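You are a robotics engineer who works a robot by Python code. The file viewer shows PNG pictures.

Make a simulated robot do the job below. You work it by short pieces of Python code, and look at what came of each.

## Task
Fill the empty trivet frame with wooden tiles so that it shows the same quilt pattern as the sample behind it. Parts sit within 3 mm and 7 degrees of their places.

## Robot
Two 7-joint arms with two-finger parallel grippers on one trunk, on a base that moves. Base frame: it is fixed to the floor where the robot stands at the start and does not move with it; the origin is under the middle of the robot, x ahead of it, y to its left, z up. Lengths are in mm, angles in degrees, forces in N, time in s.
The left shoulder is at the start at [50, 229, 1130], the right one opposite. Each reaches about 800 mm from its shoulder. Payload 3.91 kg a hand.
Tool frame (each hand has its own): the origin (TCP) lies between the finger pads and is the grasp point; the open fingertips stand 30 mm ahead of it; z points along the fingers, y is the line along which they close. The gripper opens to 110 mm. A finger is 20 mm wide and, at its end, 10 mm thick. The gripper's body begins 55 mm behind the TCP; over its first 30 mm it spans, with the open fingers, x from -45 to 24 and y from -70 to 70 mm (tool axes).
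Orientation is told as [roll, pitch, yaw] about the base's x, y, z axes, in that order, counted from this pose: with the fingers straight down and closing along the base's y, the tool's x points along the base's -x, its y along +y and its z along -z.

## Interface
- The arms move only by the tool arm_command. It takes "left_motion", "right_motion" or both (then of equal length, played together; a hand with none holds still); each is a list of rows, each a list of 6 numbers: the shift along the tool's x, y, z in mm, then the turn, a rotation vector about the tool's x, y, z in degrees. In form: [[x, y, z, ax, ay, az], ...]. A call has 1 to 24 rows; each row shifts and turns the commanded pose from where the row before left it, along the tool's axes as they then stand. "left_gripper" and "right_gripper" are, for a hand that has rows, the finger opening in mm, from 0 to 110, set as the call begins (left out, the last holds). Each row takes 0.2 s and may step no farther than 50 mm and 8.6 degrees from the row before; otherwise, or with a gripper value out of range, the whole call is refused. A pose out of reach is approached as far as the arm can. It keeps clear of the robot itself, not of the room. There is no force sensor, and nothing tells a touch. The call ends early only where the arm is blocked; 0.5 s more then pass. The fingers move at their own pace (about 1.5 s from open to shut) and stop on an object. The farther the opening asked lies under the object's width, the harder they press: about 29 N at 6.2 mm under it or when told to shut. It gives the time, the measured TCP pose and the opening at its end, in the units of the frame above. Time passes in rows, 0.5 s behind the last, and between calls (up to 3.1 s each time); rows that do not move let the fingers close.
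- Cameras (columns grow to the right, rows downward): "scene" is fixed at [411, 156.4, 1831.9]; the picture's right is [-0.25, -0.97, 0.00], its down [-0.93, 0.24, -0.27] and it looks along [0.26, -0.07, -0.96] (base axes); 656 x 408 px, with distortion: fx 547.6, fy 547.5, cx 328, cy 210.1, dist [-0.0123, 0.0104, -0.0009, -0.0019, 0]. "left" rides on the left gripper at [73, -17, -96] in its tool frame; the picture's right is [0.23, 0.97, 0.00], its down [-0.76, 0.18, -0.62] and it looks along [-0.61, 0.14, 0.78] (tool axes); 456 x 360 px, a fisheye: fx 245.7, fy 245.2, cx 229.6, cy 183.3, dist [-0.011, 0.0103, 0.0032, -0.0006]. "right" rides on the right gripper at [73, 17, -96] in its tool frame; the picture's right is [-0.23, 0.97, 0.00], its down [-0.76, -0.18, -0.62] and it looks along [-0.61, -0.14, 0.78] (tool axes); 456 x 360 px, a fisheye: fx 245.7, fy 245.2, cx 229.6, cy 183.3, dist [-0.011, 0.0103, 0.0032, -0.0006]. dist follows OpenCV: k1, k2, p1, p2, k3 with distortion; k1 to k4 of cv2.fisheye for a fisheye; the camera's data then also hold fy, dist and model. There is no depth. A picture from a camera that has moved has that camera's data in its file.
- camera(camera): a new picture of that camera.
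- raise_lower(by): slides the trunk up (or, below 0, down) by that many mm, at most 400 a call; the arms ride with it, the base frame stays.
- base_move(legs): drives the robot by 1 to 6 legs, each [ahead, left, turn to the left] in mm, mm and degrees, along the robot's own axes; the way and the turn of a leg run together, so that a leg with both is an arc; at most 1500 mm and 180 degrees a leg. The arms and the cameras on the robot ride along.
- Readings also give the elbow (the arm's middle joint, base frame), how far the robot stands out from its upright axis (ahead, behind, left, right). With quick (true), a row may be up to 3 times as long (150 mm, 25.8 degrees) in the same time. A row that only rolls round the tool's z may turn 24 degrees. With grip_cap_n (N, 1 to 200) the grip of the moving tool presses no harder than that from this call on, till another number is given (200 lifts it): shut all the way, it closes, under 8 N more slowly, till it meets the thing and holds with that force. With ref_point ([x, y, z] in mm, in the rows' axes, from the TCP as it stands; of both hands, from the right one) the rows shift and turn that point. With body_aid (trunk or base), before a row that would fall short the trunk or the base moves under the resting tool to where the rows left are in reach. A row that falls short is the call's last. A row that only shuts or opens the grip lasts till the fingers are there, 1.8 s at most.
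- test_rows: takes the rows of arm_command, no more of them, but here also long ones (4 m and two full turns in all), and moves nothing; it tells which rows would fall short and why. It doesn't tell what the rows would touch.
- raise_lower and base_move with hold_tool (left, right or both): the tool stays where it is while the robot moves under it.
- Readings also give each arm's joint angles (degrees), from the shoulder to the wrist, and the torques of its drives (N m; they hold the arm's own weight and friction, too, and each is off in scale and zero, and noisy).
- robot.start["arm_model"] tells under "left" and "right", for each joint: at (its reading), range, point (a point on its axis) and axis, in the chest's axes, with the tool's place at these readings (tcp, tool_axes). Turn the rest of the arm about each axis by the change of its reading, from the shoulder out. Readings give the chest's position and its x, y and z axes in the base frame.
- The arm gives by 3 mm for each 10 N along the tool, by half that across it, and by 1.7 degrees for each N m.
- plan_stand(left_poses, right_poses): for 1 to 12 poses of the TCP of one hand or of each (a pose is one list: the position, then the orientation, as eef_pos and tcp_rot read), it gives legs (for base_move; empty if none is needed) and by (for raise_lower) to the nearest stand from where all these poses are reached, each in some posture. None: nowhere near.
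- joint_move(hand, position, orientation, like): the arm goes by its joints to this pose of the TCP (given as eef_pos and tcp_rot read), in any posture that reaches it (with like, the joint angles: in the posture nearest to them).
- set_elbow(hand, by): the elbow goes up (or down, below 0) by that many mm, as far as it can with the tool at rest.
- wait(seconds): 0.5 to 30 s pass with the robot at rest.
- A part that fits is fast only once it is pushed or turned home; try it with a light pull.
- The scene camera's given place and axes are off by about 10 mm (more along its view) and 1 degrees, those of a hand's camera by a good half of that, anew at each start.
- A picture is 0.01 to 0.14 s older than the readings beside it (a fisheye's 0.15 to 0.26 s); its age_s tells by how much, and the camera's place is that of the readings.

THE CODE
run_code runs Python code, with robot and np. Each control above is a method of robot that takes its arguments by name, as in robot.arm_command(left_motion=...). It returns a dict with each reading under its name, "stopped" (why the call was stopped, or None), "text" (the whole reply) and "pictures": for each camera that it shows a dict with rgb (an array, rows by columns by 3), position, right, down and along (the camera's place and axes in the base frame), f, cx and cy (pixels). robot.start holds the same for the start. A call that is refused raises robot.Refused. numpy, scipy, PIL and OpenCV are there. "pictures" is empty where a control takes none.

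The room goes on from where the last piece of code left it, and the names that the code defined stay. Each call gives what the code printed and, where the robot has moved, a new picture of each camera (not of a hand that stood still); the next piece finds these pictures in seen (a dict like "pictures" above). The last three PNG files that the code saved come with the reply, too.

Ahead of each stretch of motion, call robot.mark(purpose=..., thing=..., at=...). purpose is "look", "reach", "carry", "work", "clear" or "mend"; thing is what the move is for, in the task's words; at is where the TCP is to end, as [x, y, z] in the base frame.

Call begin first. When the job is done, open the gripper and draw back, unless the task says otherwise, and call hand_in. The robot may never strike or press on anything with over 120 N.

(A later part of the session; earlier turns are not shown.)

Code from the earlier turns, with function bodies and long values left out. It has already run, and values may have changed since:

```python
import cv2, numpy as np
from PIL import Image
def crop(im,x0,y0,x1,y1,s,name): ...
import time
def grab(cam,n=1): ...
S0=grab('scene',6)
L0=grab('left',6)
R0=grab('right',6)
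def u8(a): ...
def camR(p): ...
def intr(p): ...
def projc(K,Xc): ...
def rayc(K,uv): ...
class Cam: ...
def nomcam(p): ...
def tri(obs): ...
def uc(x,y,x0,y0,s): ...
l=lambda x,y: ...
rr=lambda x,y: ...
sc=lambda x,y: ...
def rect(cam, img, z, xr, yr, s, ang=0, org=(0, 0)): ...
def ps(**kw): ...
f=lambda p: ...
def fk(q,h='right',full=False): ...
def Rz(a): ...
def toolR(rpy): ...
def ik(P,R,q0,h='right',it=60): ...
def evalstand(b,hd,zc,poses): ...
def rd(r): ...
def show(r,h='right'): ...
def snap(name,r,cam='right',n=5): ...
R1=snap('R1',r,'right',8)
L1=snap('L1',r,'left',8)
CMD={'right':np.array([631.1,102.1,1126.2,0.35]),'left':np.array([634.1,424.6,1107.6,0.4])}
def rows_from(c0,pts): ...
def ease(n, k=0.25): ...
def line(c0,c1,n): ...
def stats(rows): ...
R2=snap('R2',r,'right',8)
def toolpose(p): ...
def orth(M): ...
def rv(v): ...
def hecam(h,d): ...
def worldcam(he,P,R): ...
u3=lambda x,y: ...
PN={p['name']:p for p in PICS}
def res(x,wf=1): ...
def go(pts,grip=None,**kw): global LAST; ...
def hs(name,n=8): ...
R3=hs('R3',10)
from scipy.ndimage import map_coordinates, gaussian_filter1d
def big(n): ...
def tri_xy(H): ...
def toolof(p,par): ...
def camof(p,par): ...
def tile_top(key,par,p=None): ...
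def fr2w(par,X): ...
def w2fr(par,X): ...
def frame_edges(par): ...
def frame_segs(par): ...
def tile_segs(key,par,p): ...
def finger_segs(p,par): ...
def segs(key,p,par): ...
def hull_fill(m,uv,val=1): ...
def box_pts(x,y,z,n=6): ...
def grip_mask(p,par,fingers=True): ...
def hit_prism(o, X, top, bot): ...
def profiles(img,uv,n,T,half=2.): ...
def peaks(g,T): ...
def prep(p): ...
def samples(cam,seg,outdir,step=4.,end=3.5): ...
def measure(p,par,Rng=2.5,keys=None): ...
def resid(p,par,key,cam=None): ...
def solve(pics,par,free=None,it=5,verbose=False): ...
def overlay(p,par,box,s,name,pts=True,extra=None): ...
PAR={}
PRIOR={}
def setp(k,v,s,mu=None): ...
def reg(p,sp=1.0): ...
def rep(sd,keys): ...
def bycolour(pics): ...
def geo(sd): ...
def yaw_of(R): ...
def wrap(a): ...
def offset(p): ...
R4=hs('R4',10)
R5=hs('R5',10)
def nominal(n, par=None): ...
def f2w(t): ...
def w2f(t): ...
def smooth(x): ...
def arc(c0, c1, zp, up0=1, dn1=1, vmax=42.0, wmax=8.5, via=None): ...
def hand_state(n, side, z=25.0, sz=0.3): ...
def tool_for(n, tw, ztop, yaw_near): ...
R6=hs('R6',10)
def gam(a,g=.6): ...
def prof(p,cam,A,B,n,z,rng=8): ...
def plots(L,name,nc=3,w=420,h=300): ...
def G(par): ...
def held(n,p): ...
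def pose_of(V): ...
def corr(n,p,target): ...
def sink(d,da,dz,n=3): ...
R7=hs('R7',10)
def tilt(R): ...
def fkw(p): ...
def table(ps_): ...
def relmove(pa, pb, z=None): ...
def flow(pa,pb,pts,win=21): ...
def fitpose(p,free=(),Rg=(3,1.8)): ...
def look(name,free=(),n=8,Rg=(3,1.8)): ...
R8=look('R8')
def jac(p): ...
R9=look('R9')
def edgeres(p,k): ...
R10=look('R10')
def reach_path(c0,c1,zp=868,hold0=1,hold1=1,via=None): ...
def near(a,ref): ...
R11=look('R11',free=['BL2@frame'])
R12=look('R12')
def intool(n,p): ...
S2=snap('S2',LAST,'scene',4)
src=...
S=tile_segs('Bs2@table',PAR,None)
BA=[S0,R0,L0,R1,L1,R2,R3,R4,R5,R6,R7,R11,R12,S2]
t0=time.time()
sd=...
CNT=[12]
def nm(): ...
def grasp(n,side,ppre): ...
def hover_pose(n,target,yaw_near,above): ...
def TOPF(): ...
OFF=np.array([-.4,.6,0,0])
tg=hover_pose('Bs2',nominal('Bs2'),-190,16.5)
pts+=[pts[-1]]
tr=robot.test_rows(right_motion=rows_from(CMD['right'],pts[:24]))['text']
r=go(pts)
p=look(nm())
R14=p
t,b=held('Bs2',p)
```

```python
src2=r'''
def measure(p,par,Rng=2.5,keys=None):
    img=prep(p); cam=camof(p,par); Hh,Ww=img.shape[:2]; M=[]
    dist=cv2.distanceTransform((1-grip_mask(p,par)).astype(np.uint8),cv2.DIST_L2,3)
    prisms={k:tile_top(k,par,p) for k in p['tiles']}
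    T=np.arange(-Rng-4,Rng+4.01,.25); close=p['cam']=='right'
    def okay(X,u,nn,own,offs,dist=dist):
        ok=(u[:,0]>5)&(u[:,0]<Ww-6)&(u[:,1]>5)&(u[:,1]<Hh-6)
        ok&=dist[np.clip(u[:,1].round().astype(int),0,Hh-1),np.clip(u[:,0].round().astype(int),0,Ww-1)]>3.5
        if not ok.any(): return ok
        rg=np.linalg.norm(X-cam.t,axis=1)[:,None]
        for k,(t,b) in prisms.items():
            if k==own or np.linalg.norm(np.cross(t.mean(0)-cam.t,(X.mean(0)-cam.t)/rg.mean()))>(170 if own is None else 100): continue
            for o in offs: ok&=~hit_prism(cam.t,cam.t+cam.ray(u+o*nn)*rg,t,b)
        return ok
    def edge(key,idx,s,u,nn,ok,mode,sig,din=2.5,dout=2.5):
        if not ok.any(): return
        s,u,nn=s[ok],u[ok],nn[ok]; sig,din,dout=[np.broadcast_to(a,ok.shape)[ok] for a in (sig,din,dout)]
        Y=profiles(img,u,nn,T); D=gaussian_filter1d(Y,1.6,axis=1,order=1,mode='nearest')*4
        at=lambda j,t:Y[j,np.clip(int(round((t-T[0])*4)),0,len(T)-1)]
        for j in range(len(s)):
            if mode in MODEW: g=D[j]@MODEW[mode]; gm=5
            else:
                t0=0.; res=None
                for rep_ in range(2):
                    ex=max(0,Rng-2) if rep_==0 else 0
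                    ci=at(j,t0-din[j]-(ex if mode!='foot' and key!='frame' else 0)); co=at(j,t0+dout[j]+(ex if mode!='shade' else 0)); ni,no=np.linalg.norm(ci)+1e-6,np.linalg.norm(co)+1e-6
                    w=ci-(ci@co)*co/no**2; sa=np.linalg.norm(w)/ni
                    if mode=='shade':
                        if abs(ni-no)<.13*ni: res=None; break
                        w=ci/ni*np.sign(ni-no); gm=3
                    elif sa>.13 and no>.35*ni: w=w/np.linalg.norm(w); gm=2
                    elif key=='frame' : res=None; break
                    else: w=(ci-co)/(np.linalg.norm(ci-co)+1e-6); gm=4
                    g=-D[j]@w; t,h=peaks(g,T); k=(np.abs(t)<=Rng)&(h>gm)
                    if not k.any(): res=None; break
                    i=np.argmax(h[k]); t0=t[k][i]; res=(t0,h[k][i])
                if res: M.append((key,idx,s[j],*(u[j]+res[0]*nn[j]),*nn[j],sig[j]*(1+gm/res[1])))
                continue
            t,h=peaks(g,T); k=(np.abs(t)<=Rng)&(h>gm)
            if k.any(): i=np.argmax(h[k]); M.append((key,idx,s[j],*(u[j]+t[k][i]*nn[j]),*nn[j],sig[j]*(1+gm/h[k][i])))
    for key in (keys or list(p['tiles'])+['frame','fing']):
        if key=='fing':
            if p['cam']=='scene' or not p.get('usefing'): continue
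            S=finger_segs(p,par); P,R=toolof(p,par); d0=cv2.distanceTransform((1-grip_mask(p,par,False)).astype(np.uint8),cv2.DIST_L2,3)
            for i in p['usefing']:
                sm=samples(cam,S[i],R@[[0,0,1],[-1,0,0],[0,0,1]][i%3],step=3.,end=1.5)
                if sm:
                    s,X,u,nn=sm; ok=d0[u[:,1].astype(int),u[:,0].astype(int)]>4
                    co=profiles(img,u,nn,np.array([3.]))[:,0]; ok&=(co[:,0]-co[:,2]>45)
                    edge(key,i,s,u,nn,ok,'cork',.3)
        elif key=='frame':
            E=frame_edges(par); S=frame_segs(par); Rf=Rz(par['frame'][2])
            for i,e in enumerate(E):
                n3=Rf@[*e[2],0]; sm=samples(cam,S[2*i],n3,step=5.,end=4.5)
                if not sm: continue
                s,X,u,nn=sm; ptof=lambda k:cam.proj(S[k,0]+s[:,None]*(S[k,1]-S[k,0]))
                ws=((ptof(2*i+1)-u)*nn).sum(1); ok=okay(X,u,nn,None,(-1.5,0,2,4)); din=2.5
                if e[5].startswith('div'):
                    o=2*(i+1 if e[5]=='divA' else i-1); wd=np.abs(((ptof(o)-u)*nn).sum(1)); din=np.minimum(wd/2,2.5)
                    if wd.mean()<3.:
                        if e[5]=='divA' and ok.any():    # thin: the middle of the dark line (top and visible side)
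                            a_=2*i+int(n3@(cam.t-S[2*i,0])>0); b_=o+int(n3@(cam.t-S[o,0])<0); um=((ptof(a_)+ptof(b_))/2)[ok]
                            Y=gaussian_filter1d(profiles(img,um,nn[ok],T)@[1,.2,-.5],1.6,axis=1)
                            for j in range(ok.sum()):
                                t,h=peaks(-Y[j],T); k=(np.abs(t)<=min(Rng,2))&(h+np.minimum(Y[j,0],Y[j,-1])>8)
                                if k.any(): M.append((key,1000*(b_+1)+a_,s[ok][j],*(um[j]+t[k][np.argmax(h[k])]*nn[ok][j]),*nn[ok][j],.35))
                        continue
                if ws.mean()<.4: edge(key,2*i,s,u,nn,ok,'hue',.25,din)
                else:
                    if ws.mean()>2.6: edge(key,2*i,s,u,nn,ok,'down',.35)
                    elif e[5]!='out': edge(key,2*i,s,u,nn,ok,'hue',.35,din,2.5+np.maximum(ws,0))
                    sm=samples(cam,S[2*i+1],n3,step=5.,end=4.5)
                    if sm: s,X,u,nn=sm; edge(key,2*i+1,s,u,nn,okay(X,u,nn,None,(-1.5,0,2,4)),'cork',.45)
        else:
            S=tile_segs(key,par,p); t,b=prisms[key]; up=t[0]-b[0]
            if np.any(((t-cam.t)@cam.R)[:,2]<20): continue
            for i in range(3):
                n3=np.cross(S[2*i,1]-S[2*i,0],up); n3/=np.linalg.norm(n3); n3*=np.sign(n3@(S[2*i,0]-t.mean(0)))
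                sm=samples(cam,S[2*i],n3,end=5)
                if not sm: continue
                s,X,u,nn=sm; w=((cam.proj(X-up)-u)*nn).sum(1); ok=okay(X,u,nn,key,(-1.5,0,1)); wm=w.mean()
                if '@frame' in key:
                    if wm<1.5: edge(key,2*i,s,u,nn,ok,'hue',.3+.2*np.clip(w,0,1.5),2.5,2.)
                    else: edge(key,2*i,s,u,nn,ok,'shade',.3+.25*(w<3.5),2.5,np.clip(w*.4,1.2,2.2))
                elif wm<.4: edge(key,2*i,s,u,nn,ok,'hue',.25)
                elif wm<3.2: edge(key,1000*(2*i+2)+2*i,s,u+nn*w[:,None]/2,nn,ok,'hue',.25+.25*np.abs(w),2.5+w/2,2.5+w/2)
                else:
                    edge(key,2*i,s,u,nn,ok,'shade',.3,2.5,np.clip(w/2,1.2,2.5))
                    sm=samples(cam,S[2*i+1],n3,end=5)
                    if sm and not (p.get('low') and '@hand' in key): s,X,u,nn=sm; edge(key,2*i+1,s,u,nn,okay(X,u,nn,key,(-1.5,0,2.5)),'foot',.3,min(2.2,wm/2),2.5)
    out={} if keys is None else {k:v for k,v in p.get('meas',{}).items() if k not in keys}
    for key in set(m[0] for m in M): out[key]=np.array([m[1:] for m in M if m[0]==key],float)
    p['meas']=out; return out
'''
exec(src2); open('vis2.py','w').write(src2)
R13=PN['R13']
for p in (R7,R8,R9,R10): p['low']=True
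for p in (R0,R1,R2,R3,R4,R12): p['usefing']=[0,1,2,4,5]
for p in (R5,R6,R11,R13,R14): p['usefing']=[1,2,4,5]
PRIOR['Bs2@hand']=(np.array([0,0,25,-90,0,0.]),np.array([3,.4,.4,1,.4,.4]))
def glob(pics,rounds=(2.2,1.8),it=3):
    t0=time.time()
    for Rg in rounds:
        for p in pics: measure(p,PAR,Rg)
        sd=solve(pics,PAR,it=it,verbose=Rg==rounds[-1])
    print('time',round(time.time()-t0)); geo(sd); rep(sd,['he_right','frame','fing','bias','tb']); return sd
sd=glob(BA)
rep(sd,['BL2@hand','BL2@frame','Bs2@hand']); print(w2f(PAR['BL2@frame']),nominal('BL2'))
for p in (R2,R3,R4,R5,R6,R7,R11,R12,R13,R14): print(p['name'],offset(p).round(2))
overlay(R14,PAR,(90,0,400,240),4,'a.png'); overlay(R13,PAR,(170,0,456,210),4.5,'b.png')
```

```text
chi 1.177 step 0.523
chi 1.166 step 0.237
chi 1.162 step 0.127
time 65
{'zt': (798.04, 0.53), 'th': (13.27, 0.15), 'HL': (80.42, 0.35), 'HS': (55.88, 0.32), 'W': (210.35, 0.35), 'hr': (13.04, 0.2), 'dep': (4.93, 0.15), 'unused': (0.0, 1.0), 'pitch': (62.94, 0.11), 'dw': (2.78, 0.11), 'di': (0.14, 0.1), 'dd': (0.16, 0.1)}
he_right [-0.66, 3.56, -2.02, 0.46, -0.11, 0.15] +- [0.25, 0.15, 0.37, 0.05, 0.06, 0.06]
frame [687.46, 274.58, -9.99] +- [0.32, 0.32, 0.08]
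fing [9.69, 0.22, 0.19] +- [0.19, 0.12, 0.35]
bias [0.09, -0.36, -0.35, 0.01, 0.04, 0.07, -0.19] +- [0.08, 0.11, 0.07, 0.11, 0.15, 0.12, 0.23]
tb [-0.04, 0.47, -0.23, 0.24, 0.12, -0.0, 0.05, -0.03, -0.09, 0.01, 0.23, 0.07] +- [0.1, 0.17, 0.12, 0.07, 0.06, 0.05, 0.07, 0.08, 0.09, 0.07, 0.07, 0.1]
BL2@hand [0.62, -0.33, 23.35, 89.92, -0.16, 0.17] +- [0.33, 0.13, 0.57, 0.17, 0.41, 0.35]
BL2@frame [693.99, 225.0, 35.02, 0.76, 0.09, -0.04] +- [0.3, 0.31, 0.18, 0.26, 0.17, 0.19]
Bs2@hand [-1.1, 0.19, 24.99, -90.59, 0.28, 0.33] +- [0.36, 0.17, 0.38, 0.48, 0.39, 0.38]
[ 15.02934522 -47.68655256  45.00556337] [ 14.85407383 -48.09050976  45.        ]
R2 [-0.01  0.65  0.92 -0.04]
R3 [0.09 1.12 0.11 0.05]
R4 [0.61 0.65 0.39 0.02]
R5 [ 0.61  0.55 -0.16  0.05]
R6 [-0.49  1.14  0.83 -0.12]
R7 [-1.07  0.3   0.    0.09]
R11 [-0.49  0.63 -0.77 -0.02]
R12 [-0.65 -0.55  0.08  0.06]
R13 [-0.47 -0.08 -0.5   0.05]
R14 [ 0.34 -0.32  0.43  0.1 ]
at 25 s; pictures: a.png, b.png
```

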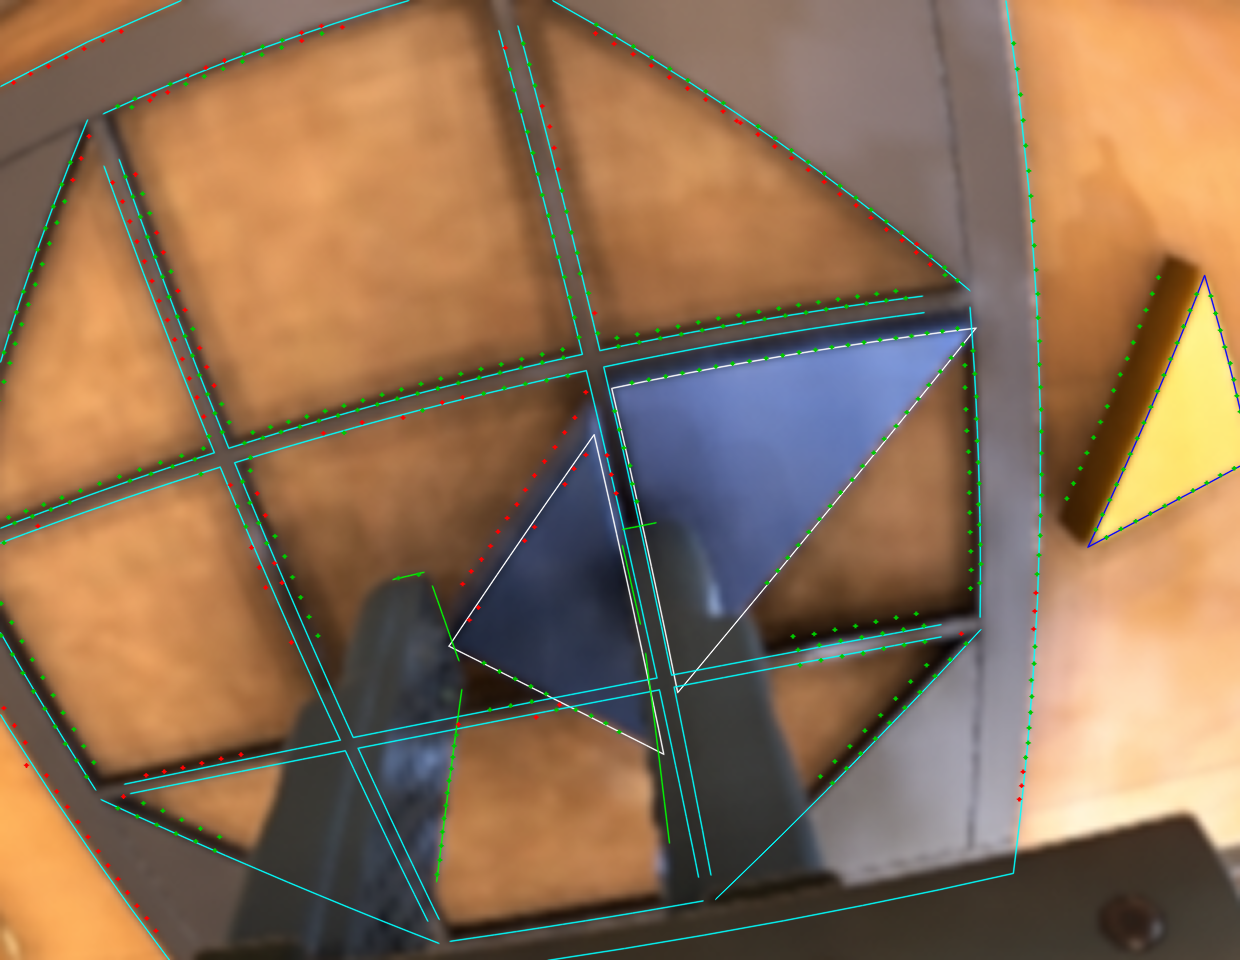

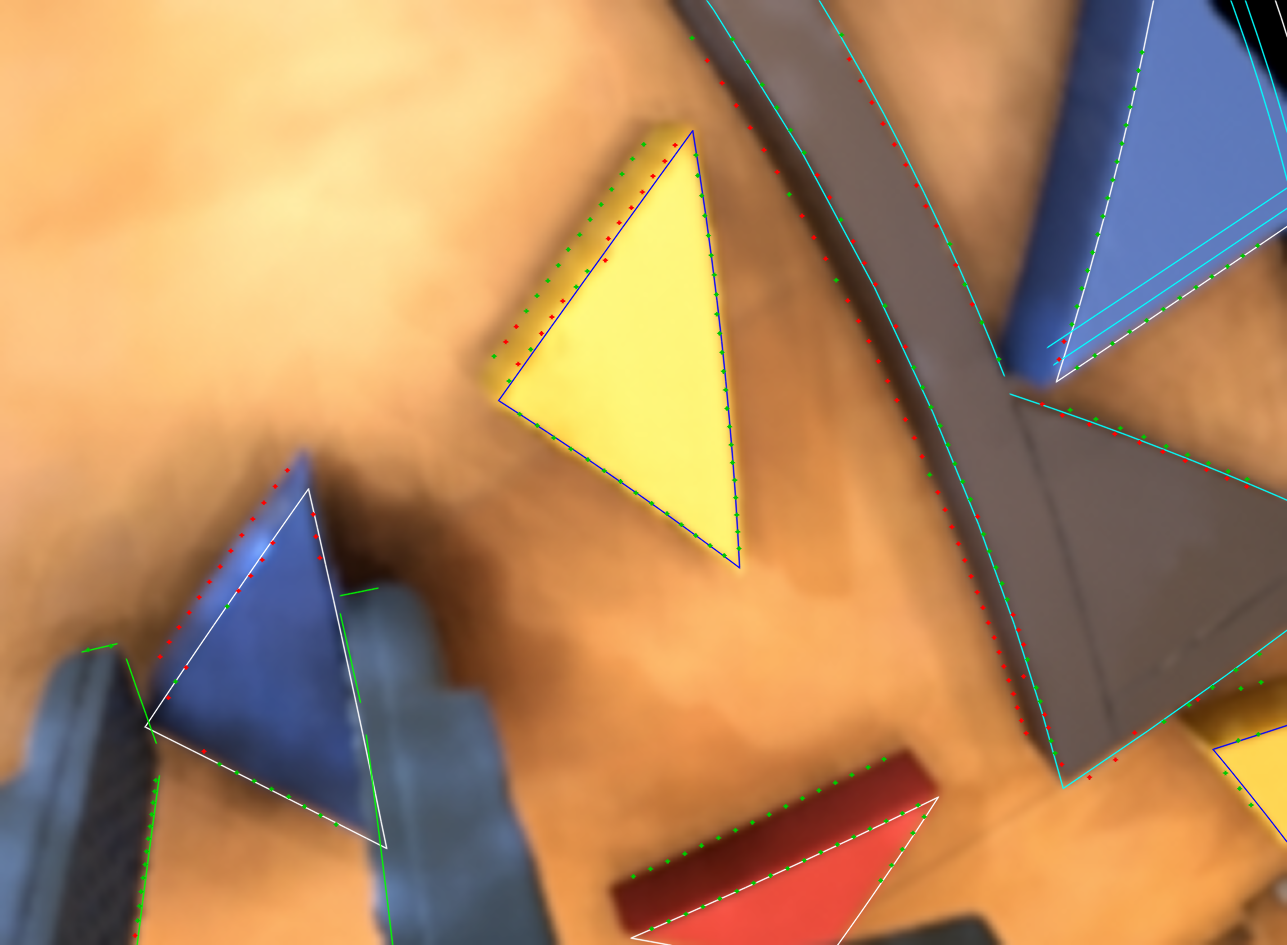

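```python
src2=src2.replace("if ws.mean()<.4: edge(key,2*i,s,u,nn,ok,'hue',.25,din)","if ws.mean()<0: edge(key,2*i,s,u,nn,ok,'cork',.3)").replace("if ws.mean()>2.6: edge(key,2*i,s,u,nn,ok,'down',.35)\n                    elif e[5]!='out': edge(key,2*i,s,u,nn,ok,'hue',.35,din,2.5+np.maximum(ws,0))","if ws.mean()>2.6 and e[5]=='in': edge(key,2*i,s,u,nn,ok,'down',.5)").replace("'cork',.45)","'cork',.35)")
exec(src2)
sd=glob(BA,rounds=(1.8,),it=4)
rep(sd,['BL2@hand','BL2@frame','Bs2@hand']); print(w2f(PAR['BL2@frame']),nominal('BL2'))
for p in (R12,R13,R14): print(p['name'],{k:edgeres(p,k) for k in p['meas'] if k[0] in 'BYR'})
def tprof(p,key,i,lo=-6,hi=9):
    cam=camof(p,PAR); S=tile_segs(key,PAR,p); n3=np.cross(S[2*i,1]-S[2*i,0],S[0,0]-S[1,0]); n3/=np.linalg.norm(n3)
    s,X,u,nn=samples(cam,S[2*i],n3,end=12); w=((cam.proj(X-(S[0,0]-S[1,0]))-u)*nn).sum(1).mean(); T=np.arange(lo,hi,.1)
    return T,profiles(prep(p),u,nn,T).mean(0),f"{p['name']} {key} e{i} side {w:.1f}"
plots([tprof(R12,'Bs2@table',i) for i in range(3)]+[tprof(R13,'Bs2@hand',i) for i in range(3)]+[tprof(R13,'Ys2@table',i) for i in range(3)]+[tprof(R4,'BL2@table',i,-6,12) for i in range(3)],'a.png',h=260)
Image.fromarray(np.hstack([cv2.resize(gam(p['avg'][90:200,190:275],.7),None,fx=6,fy=6,interpolation=cv2.INTER_CUBIC) for p in (R12,R13,R14)])).save('b.png')
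```

```text
chi 1.075 step 1.611
chi 0.859 step 0.148
chi 0.853 step 0.06
chi 0.852 step 0.035
time 32
{'zt': (798.05, 0.53), 'th': (13.37, 0.15), 'HL': (80.36, 0.35), 'HS': (55.85, 0.31), 'W': (209.85, 0.36), 'hr': (12.84, 0.2), 'dep': (4.63, 0.13), 'unused': (0.0, 1.0), 'pitch': (63.0, 0.11), 'dw': (3.03, 0.11), 'di': (-0.14, 0.11), 'dd': (0.03, 0.11)}
he_right [-0.54, 3.63, -2.06, 0.42, -0.13, 0.16] +- [0.26, 0.15, 0.37, 0.05, 0.06, 0.06]
frame [687.56, 274.67, -9.97] +- [0.32, 0.32, 0.08]
fing [9.69, 0.23, 0.16] +- [0.19, 0.12, 0.35]
bias [-0.05, 0.11, 0.29, -0.04, 0.1, 0.17, -0.21] +- [0.08, 0.13, 0.1, 0.1, 0.13, 0.09, 0.23]
tb [-0.09, 0.53, -0.25, 0.24, 0.13, 0.01, 0.05, -0.02, -0.1, 0.0, 0.23, 0.08] +- [0.1, 0.17, 0.12, 0.07, 0.06, 0.05, 0.07, 0.08, 0.09, 0.07, 0.07, 0.1]
BL2@hand [0.68, -0.31, 23.16, 89.9, -0.17, 0.16] +- [0.33, 0.13, 0.57, 0.17, 0.41, 0.35]
BL2@frame [694.04, 224.95, 35.02, 0.73, 0.07, -0.01] +- [0.31, 0.32, 0.18, 0.25, 0.17, 0.19]
Bs2@hand [-1.25, 0.26, 25.01, -90.65, 0.25, 0.32] +- [0.36, 0.17, 0.38, 0.47, 0.39, 0.38]
[ 14.99521566 -47.84529187  44.98492835] [ 14.86375627 -48.13695937  45.        ]
R12 {'Rs2@table': {0: 0.08, 2: 0.07, 3: -0.07}, 'Bs2@table': {0: 0.09, 4: 0.67, 5: 0.08, 4002: 0.42}, 'YL2@table': {2: 0.08, 3: -0.27, 6004: -0.28}, 'Ys2@table': {0: 0.03, 2: 0.0, 4: -0.53, 5: 0.38}, 'BL2@frame': {2: -0.01, 4: 0.02}}
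R13 {'Bs2@hand': {0: -0.01, 4: 0.45, 5: -1.82, 4002: 1.84}, 'Rs2@table': {0: 0.11, 2: 0.08, 3: -0.0}, 'YL2@table': {2: 0.15, 3: -0.26, 6004: -0.27}, 'Ys2@table': {0: 0.15, 2: 0.01, 4: -0.59, 5: 0.31}, 'BL2@frame': {2: 0.07, 4: -0.03}}
R14 {'Bs2@hand': {0: 0.02, 4: 1.03, 5: -1.63, 4002: -0.86}, 'RL2@table': {0: 0.15, 1: 0.05, 2: 0.08, 4: -0.09, 5: 0.05}, 'Ys2@table': {0: -0.12, 2: 0.16, 3: -0.17, 4: 0.08}, 'BL2@frame': {0: 0.14, 2: 0.34, 4: 0.06}}
at 25 s; pictures: a.png, b.png
```

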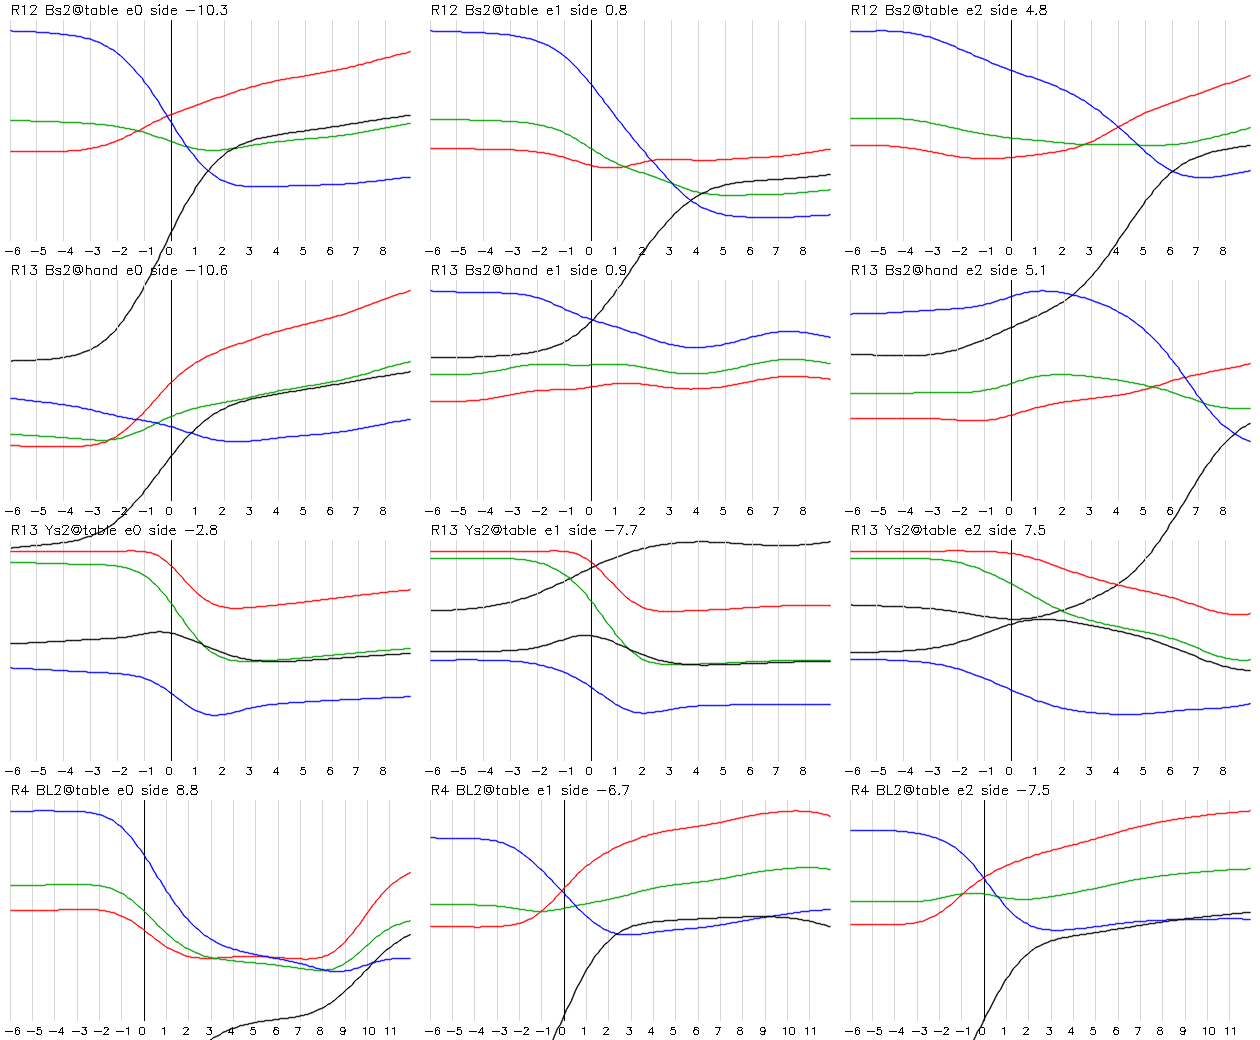

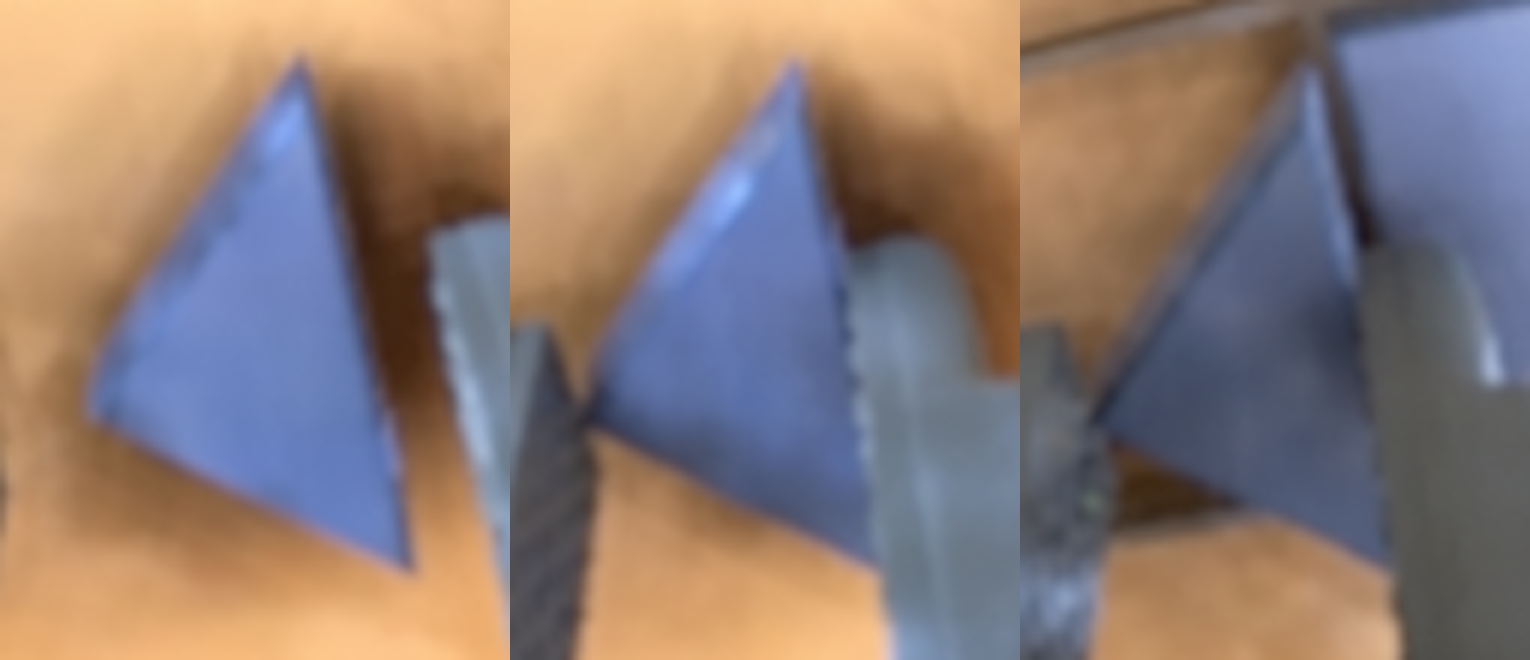

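```python
src=src.replace("mm=np.where(top,np.where(sl<-.03,-tb[0],-tb[1]*np.minimum(np.abs(sl),1)),tb[2])","mm=np.where(top,np.where(sl<-.03,-tb[0],-tb[12]-tb[1]*np.minimum(np.abs(sl),1)),tb[2])")
src2=src2.replace("if abs(ni-no)<.13*ni: res=None; break","if ni-no<(.22 if key[0] not in 'CY' else .13)*ni: res=None; break").replace("edge(key,2*i,s,u,nn,ok,'shade',.3,2.5","edge(key,2*i,s,u,nn,ok,'shade',.4,2.5")
exec(src);exec(src2)
v=PAR['geo'].copy(); v[2]=81.96;v[3]=57.1;v[4]=210;v[8]=63
setp('geo',v,[8,1,.03,.03,.15,3,.4,1,.02,.15,.1,.1],[799,13.5,81.96,57.1,210,13,4.5,0,63,3,0,0])
v=np.r_[PAR['tb'],.3]; v[0]+=.3; v[2]-=.3; setp('tb',v,[.5,.5,.5,.15,.3,.3,.15,.15,.15,.15,.15,.15,.5],np.zeros(13))
PAR['Bs2@hand']=np.array([-.3,-.4,25,-90,0,0.]); PRIOR['Bs2@hand']=(np.array([0,-.35,25,-90,0,0.]),np.array([3,.3,.4,.5,.4,.4]))
sd=glob(BA,rounds=(1.8,),it=4)
rep(sd,['BL2@hand','BL2@frame','Bs2@hand']); print(w2f(PAR['BL2@frame']),nominal('BL2'))
for p in (R13,R14): print(p['name'],{k:edgeres(p,k) for k in p['meas'] if k[0] in 'B'})
t,b=held('Bs2',R14); print(t.round(2),pose_of(b).round(2),nominal('Bs2').round(2)); print('tops',w2fr(PAR,tile_top('BL2@frame',PAR)[0]).round(2))
overlay(R14,PAR,(150,50,350,220),6,'a.png')
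```

```text
chi 0.835 step 0.515
chi 0.821 step 0.126
chi 0.82 step 0.058
chi 0.82 step 0.027
time 30
{'zt': (797.87, 0.48), 'th': (13.45, 0.16), 'HL': (81.96, 0.03), 'HS': (57.1, 0.03), 'W': (209.96, 0.12), 'hr': (12.91, 0.2), 'dep': (4.71, 0.13), 'unused': (0.0, 1.0), 'pitch': (63.0, 0.02), 'dw': (3.04, 0.07), 'di': (-0.07, 0.07), 'dd': (0.05, 0.07)}
he_right [-0.53, 3.65, -2.02, 0.42, -0.13, 0.16] +- [0.25, 0.15, 0.37, 0.05, 0.06, 0.06]
frame [687.58, 274.71, -9.96] +- [0.31, 0.3, 0.08]
fing [9.68, 0.24, 0.14] +- [0.19, 0.12, 0.35]
bias [-0.06, 0.11, 0.29, -0.09, 0.09, 0.16, -0.19] +- [0.06, 0.13, 0.1, 0.08, 0.12, 0.09, 0.23]
tb [0.16, 0.52, -0.53, 0.24, 0.13, 0.02, 0.04, -0.01, -0.1, 0.03, 0.22, 0.05, 0.31] +- [0.09, 0.17, 0.09, 0.07, 0.06, 0.05, 0.07, 0.08, 0.09, 0.08, 0.07, 0.11, 0.07]
BL2@hand [0.54, -0.3, 23.39, 89.9, -0.15, 0.12] +- [0.32, 0.13, 0.55, 0.17, 0.43, 0.35]
BL2@frame [694.09, 225.02, 35.03, 0.79, 0.07, -0.01] +- [0.29, 0.31, 0.18, 0.25, 0.17, 0.19]
Bs2@hand [-0.41, -0.52, 24.9, -90.32, -0.0, -0.01] +- [0.34, 0.15, 0.37, 0.33, 0.39, 0.39]
[ 15.00776113 -47.81955023  44.99169214] [ 14.91242181 -48.08907488  45.        ]
R13 {'Bs2@hand': {0: -0.03, 5: -0.13, 4002: -0.13}, 'BL2@frame': {2: 0.12, 4: -0.0}}
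R14 {'Bs2@hand': {0: -0.04, 5: 0.06}, 'BL2@frame': {0: 0.16, 2: 0.4, 4: 0.1}}
[[  1.93  -1.19  39.5 ]
 [-26.79 -29.57  39.54]
 [ 30.32 -29.91  39.63]] [  1.87 -15.5   89.66] [ -0.   -15.12  90.  ]
tops [[ 29.5  -33.33  22.44]
 [-28.45 -33.33  22.48]
 [ 29.49 -91.28  22.38]]
at 25 s; pictures: a.png
```

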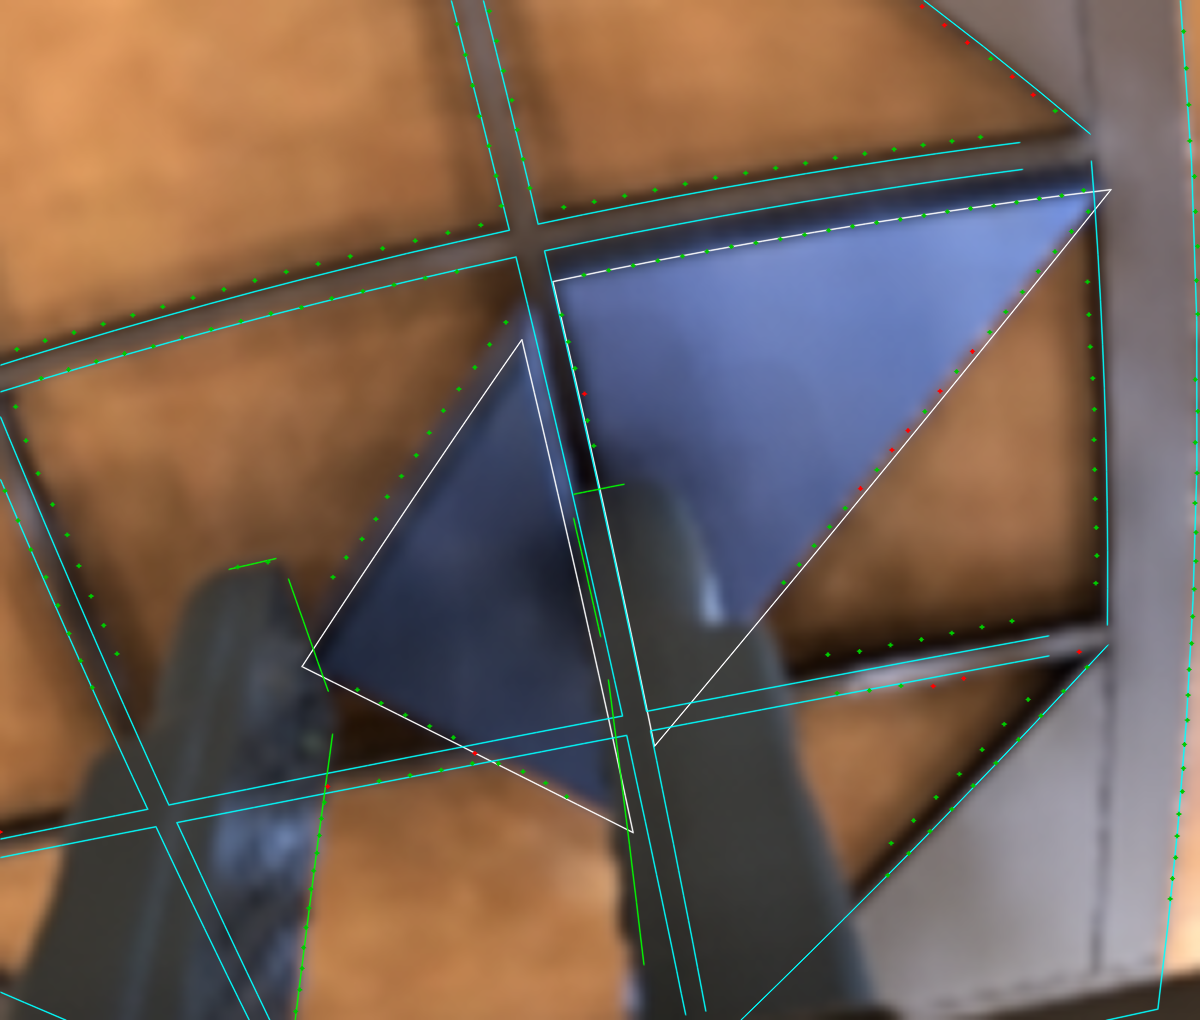

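```python
def status(n,p):
    t,b=held(n,p); P,R=toolof(p,PAR); tip=w2fr(PAR,P+30*R[:,2])[0,2]; cur=pose_of(b)
    print(n,'at',cur.round(2),'err',np.r_[cur[:2]-nominal(n)[:2],wrap(cur[2]-nominal(n)[2])].round(2),'top',t[:,2].round(2),'tips',round(tip,2),'torq',p['r']['right_joint torques']); return cur,t[:,2].mean(),tip
d,da,zt_,cur=corr('Bs2',R14,nominal('Bs2')+[0,.2,0]); print(d,da)
pts=sink(d,0,-11.0,4); pts+=[pts[-1]]
r=go(pts)
p=look(nm()); status('Bs2',p); print(edgeres(p,'Bs2@hand'),edgeres(p,'BL2@frame'))
overlay(p,PAR,(150,50,350,220),6,'a.png'); crop(gam(p['avg']),170,70,310,210,8,'b.png')
```

```text
[-1.74456674  0.89072877] 0.33803765983853395
t 26.4 stopped None | pos [684.7, 259.7, 851.9] rot [0.2, 0.1, 169.6] w 28.5 | q [81.2, 16.1, -96.1, 92.2, -98.9, 82.0, 87.9] elbow [600.6, -23.2, 1086.5] chest [248.7, 270.1, 1135.9]
   cmd [ 684.93  260.    851.11 -190.08] rows (5, np.float64(4.4), np.float64(0.0)) 
R15 offset [ 0.63 -1.04  1.17 -0.32] tilt [-0.17 -0.09] sd [0.09 0.08 0.07]
Bs2 at [  0.41 -15.45  89.24] err [ 0.41 -0.32 -0.76] top [29.46 29.48 29.59] tips 24.4 torq [12.75, -2.39, 6.08, 0.49, 0.06, -0.08, -0.18]
{0: -0.04, 5: 0.15} {0: 0.02, 2: 0.49, 4: 0.15}
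at 26 s; pictures: scene, right, a.png, b.png
```

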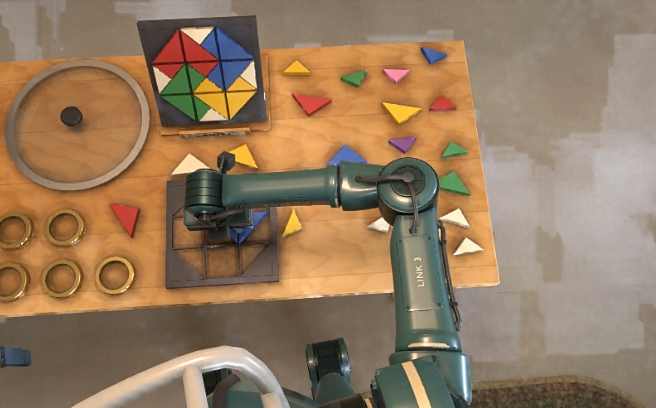

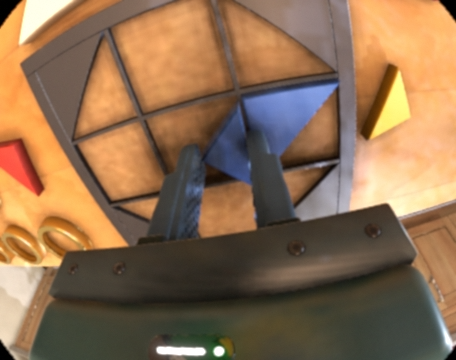

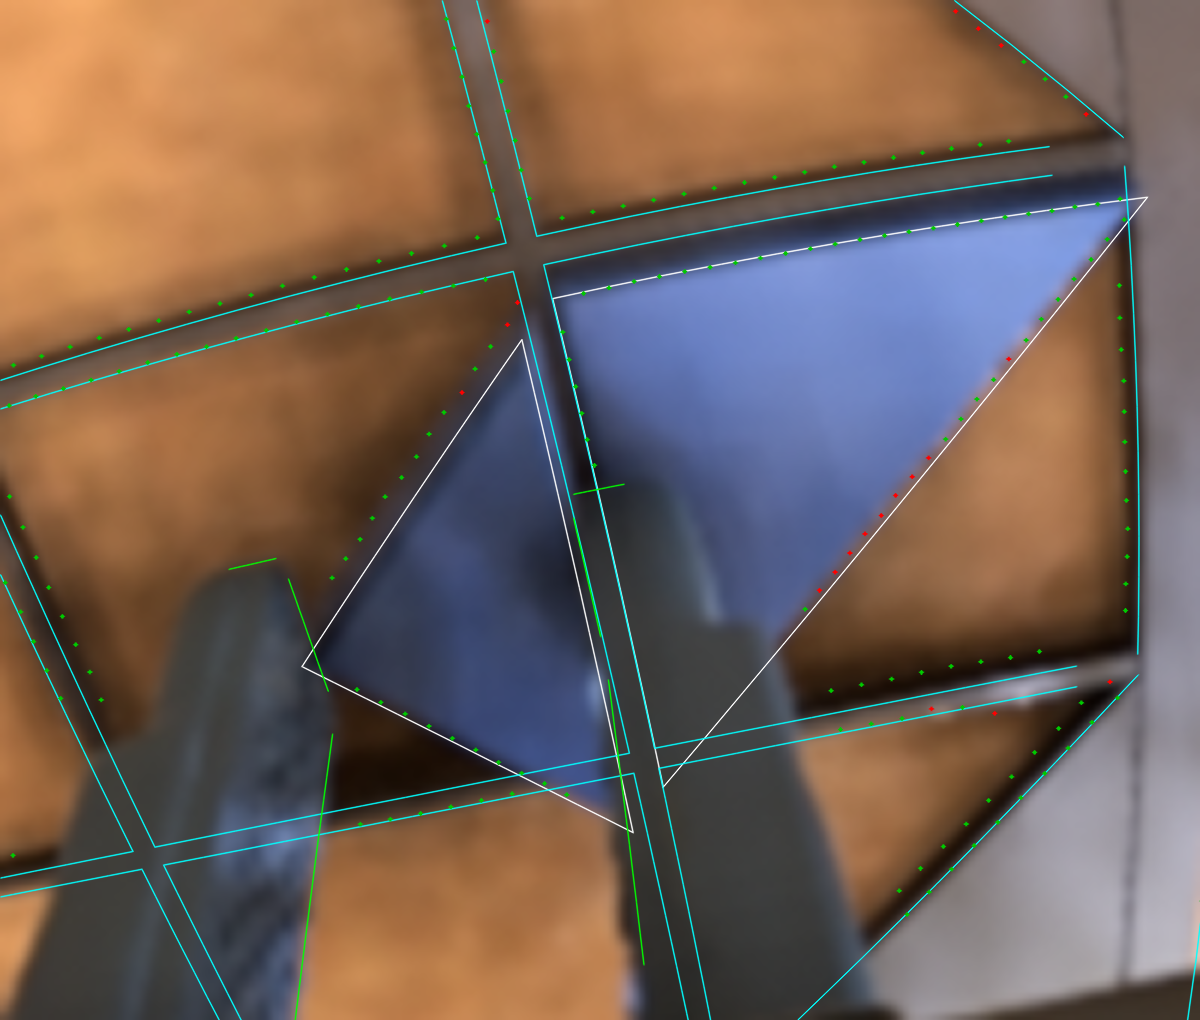

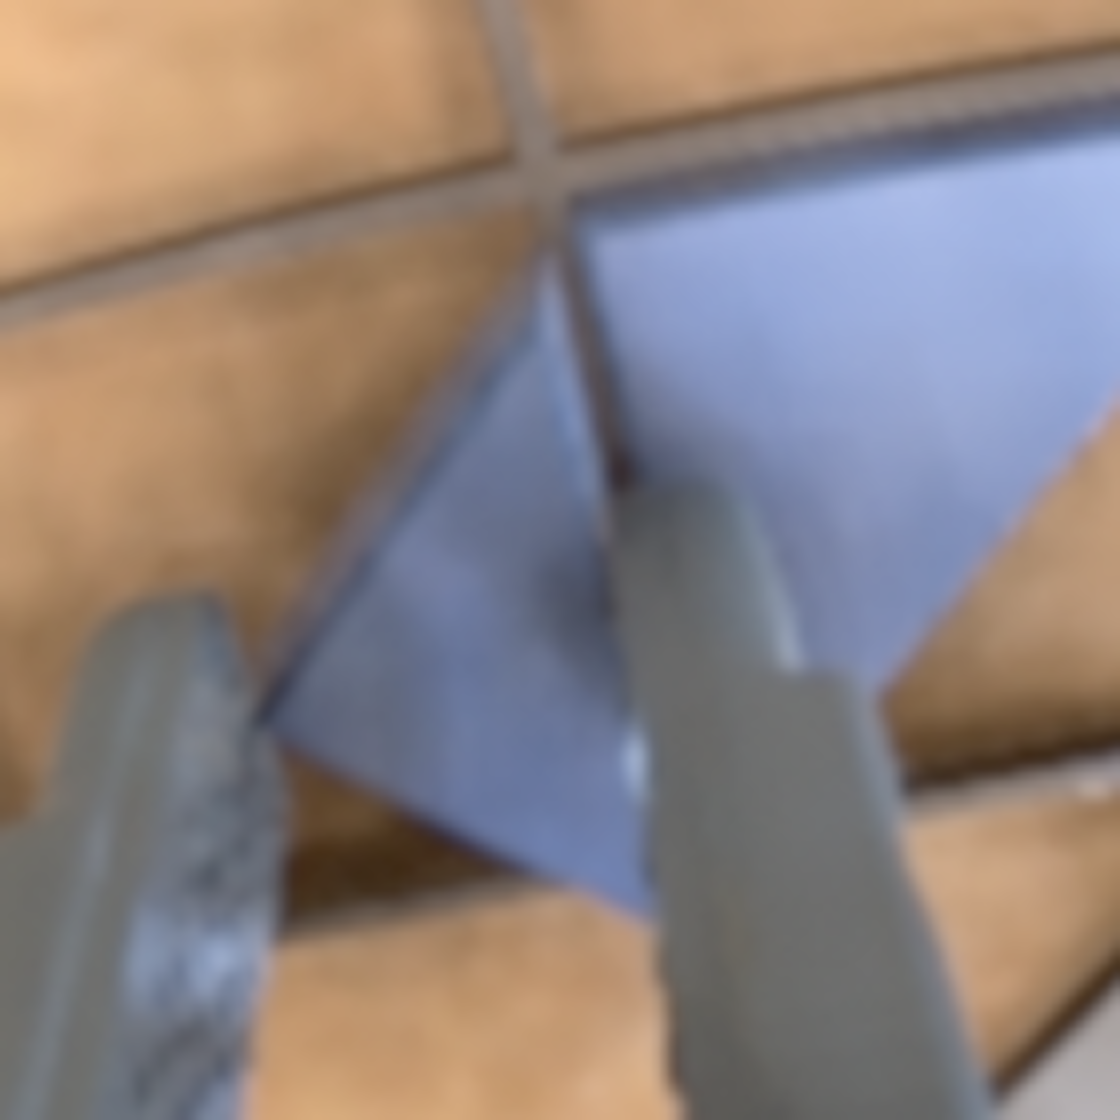

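```python
R15=PN['R15']
d,da,zt_,cur=corr('Bs2',R15,nominal('Bs2')+[0,.25,0]); print(d,da)
c=CMD['right']+np.r_[d,-1.2,da]
r=go([c,c])
p=look(nm()); status('Bs2',p)
crop(gam(p['avg']),170,70,310,210,8,'b.png')
```

```text
[-0.30577666  0.63421562] 0.7629144648699935
t 26.9 stopped None | pos [684.4, 260.2, 851.9] rot [0.4, 0.2, 170.6] w 28.5 | q [81.3, 15.8, -96.2, 92.0, -98.9, 82.2, 87.0] elbow [602.6, -22.6, 1088.4] chest [248.6, 269.9, 1136.0]
   cmd [ 684.63  260.63  849.91 -189.32] rows (2, np.float64(1.4), np.float64(0.8)) 
R16 offset [ 0.62 -1.44  1.73 -0.5 ] tilt [-0.24 -0.13] sd [0.08 0.08 0.08]
Bs2 at [  0.09 -15.32  89.82] err [ 0.09 -0.2  -0.18] top [28.81 28.84 29.  ] tips 23.77 torq [11.85, -3.06, 5.19, 0.55, 0.25, -0.48, -0.17]
at 27 s; pictures: scene, b.png
```

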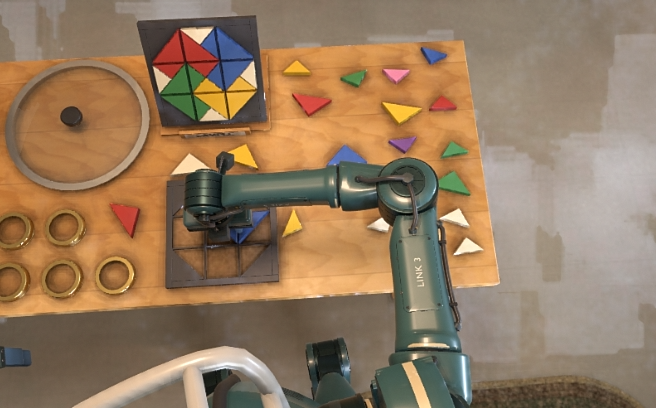

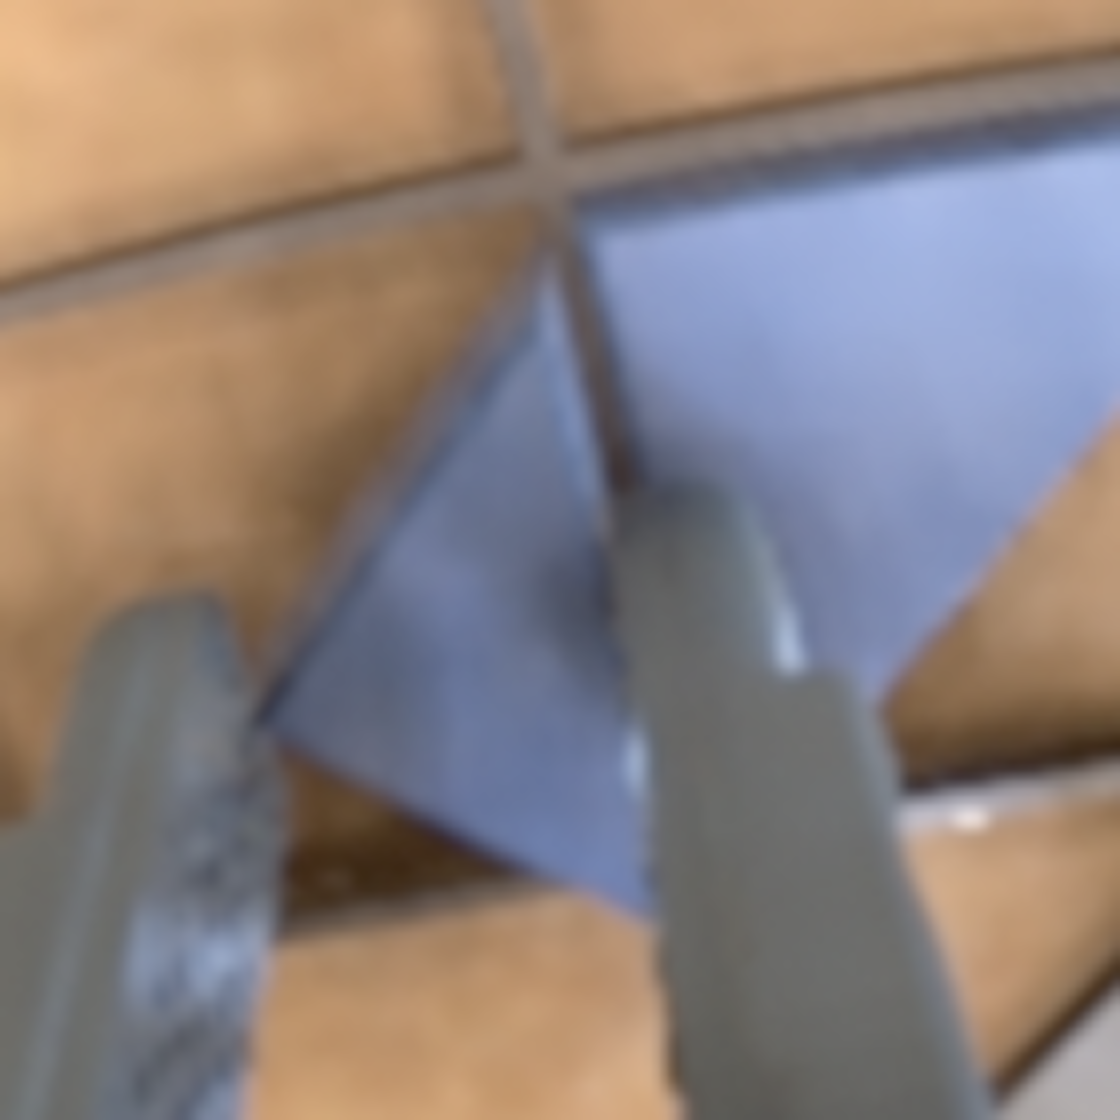

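```python
c=CMD['right']+[0,0,1.5,0]
r=go([c,c])
p=look(nm()); cur,top,tip=status('Bs2',p)
```

```text
t 27.4 stopped None | pos [684.1, 259.2, 852.6] rot [0.4, 0.2, 170.7] w 28.5 | q [81.3, 15.9, -96.3, 92.2, -98.9, 82.2, 87.1] elbow [602.6, -22.6, 1088.4] chest [248.9, 270.1, 1135.8]
   cmd [ 684.63  260.63  851.41 -189.32] rows (2, np.float64(1.5), np.float64(0.0)) 
R17 offset [ 0.46 -1.12  0.12 -0.08] tilt [-0.44 -0.13] sd [0.09 0.08 0.07]
Bs2 at [ -0.11 -15.16  90.24] err [-0.11 -0.04  0.24] top [28.65 28.76 28.95] tips 23.66 torq [11.91, -1.88, 5.84, 1.21, 0.13, -0.37, -0.07]
at 27 s; pictures: scene
```

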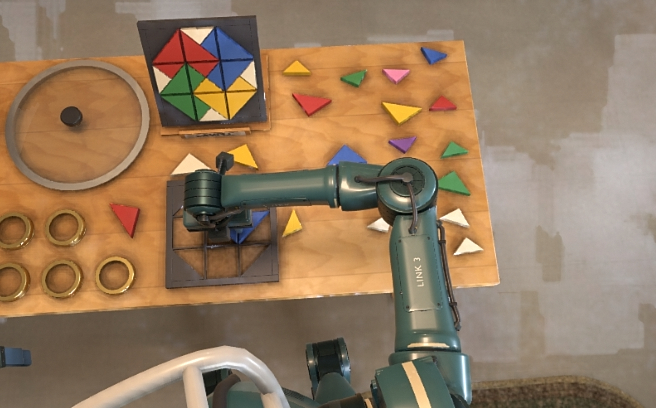

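```python
LAST=robot.wait(seconds=1.0); show(LAST)
p=look(nm()); cur,top,tip=status('Bs2',p)
```

```text
t 28.4 stopped None | pos [684.0, 259.1, 852.6] rot [0.2, 0.2, 170.7] w 28.5 | q [81.3, 15.9, -96.2, 92.3, -99.0, 82.1, 87.1] elbow [600.7, -23.6, 1085.8] chest [248.8, 270.0, 1135.9]
R18 offset [-0.03 -1.1   0.18 -0.  ] tilt [-0.28 -0.14] sd [0.09 0.08 0.07]
Bs2 at [ -0.61 -15.13  90.32] err [-0.61 -0.    0.32] top [28.75 28.79 28.97] tips 23.72 torq [11.96, -2.11, 5.58, 0.88, 0.27, -0.24, -0.1]
at 28 s; pictures: scene
```

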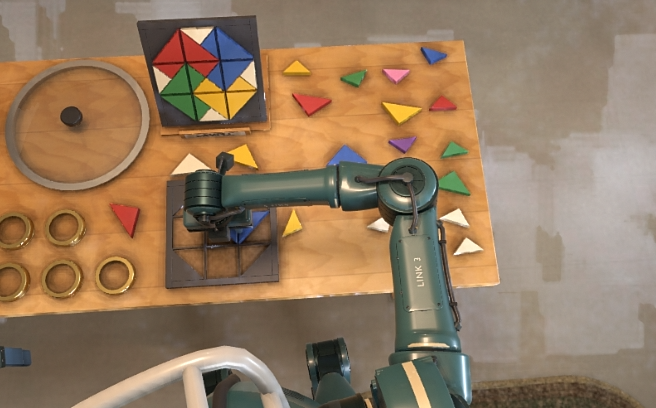

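```python
c=CMD['right']+[0.3,0,1.5,0]
r=go([c]*6)
p=look(nm()); cur,top,tip=status('Bs2',p)
```

```text
t 29.7 stopped None | pos [683.2, 261.2, 852.0] rot [0.1, 0.1, 170.7] w 28.5 | q [81.4, 16.1, -96.1, 92.2, -98.8, 82.1, 86.9] elbow [600.7, -23.6, 1085.8] chest [248.9, 270.1, 1135.9]
   cmd [ 684.93  260.63  852.91 -189.32] rows (6, np.float64(1.5), np.float64(0.0)) 
R19 offset [ 0.57 -1.45 -0.26 -0.04] tilt [-0.16 -0.06] sd [0.09 0.08 0.07]
Bs2 at [  0.28 -15.24  90.28] err [ 0.28 -0.12  0.28] top [29.84 29.87 29.95] tips 24.78 torq [13.26, -1.69, 6.32, 0.69, 0.01, -0.1, -0.15]
at 30 s; pictures: scene
```

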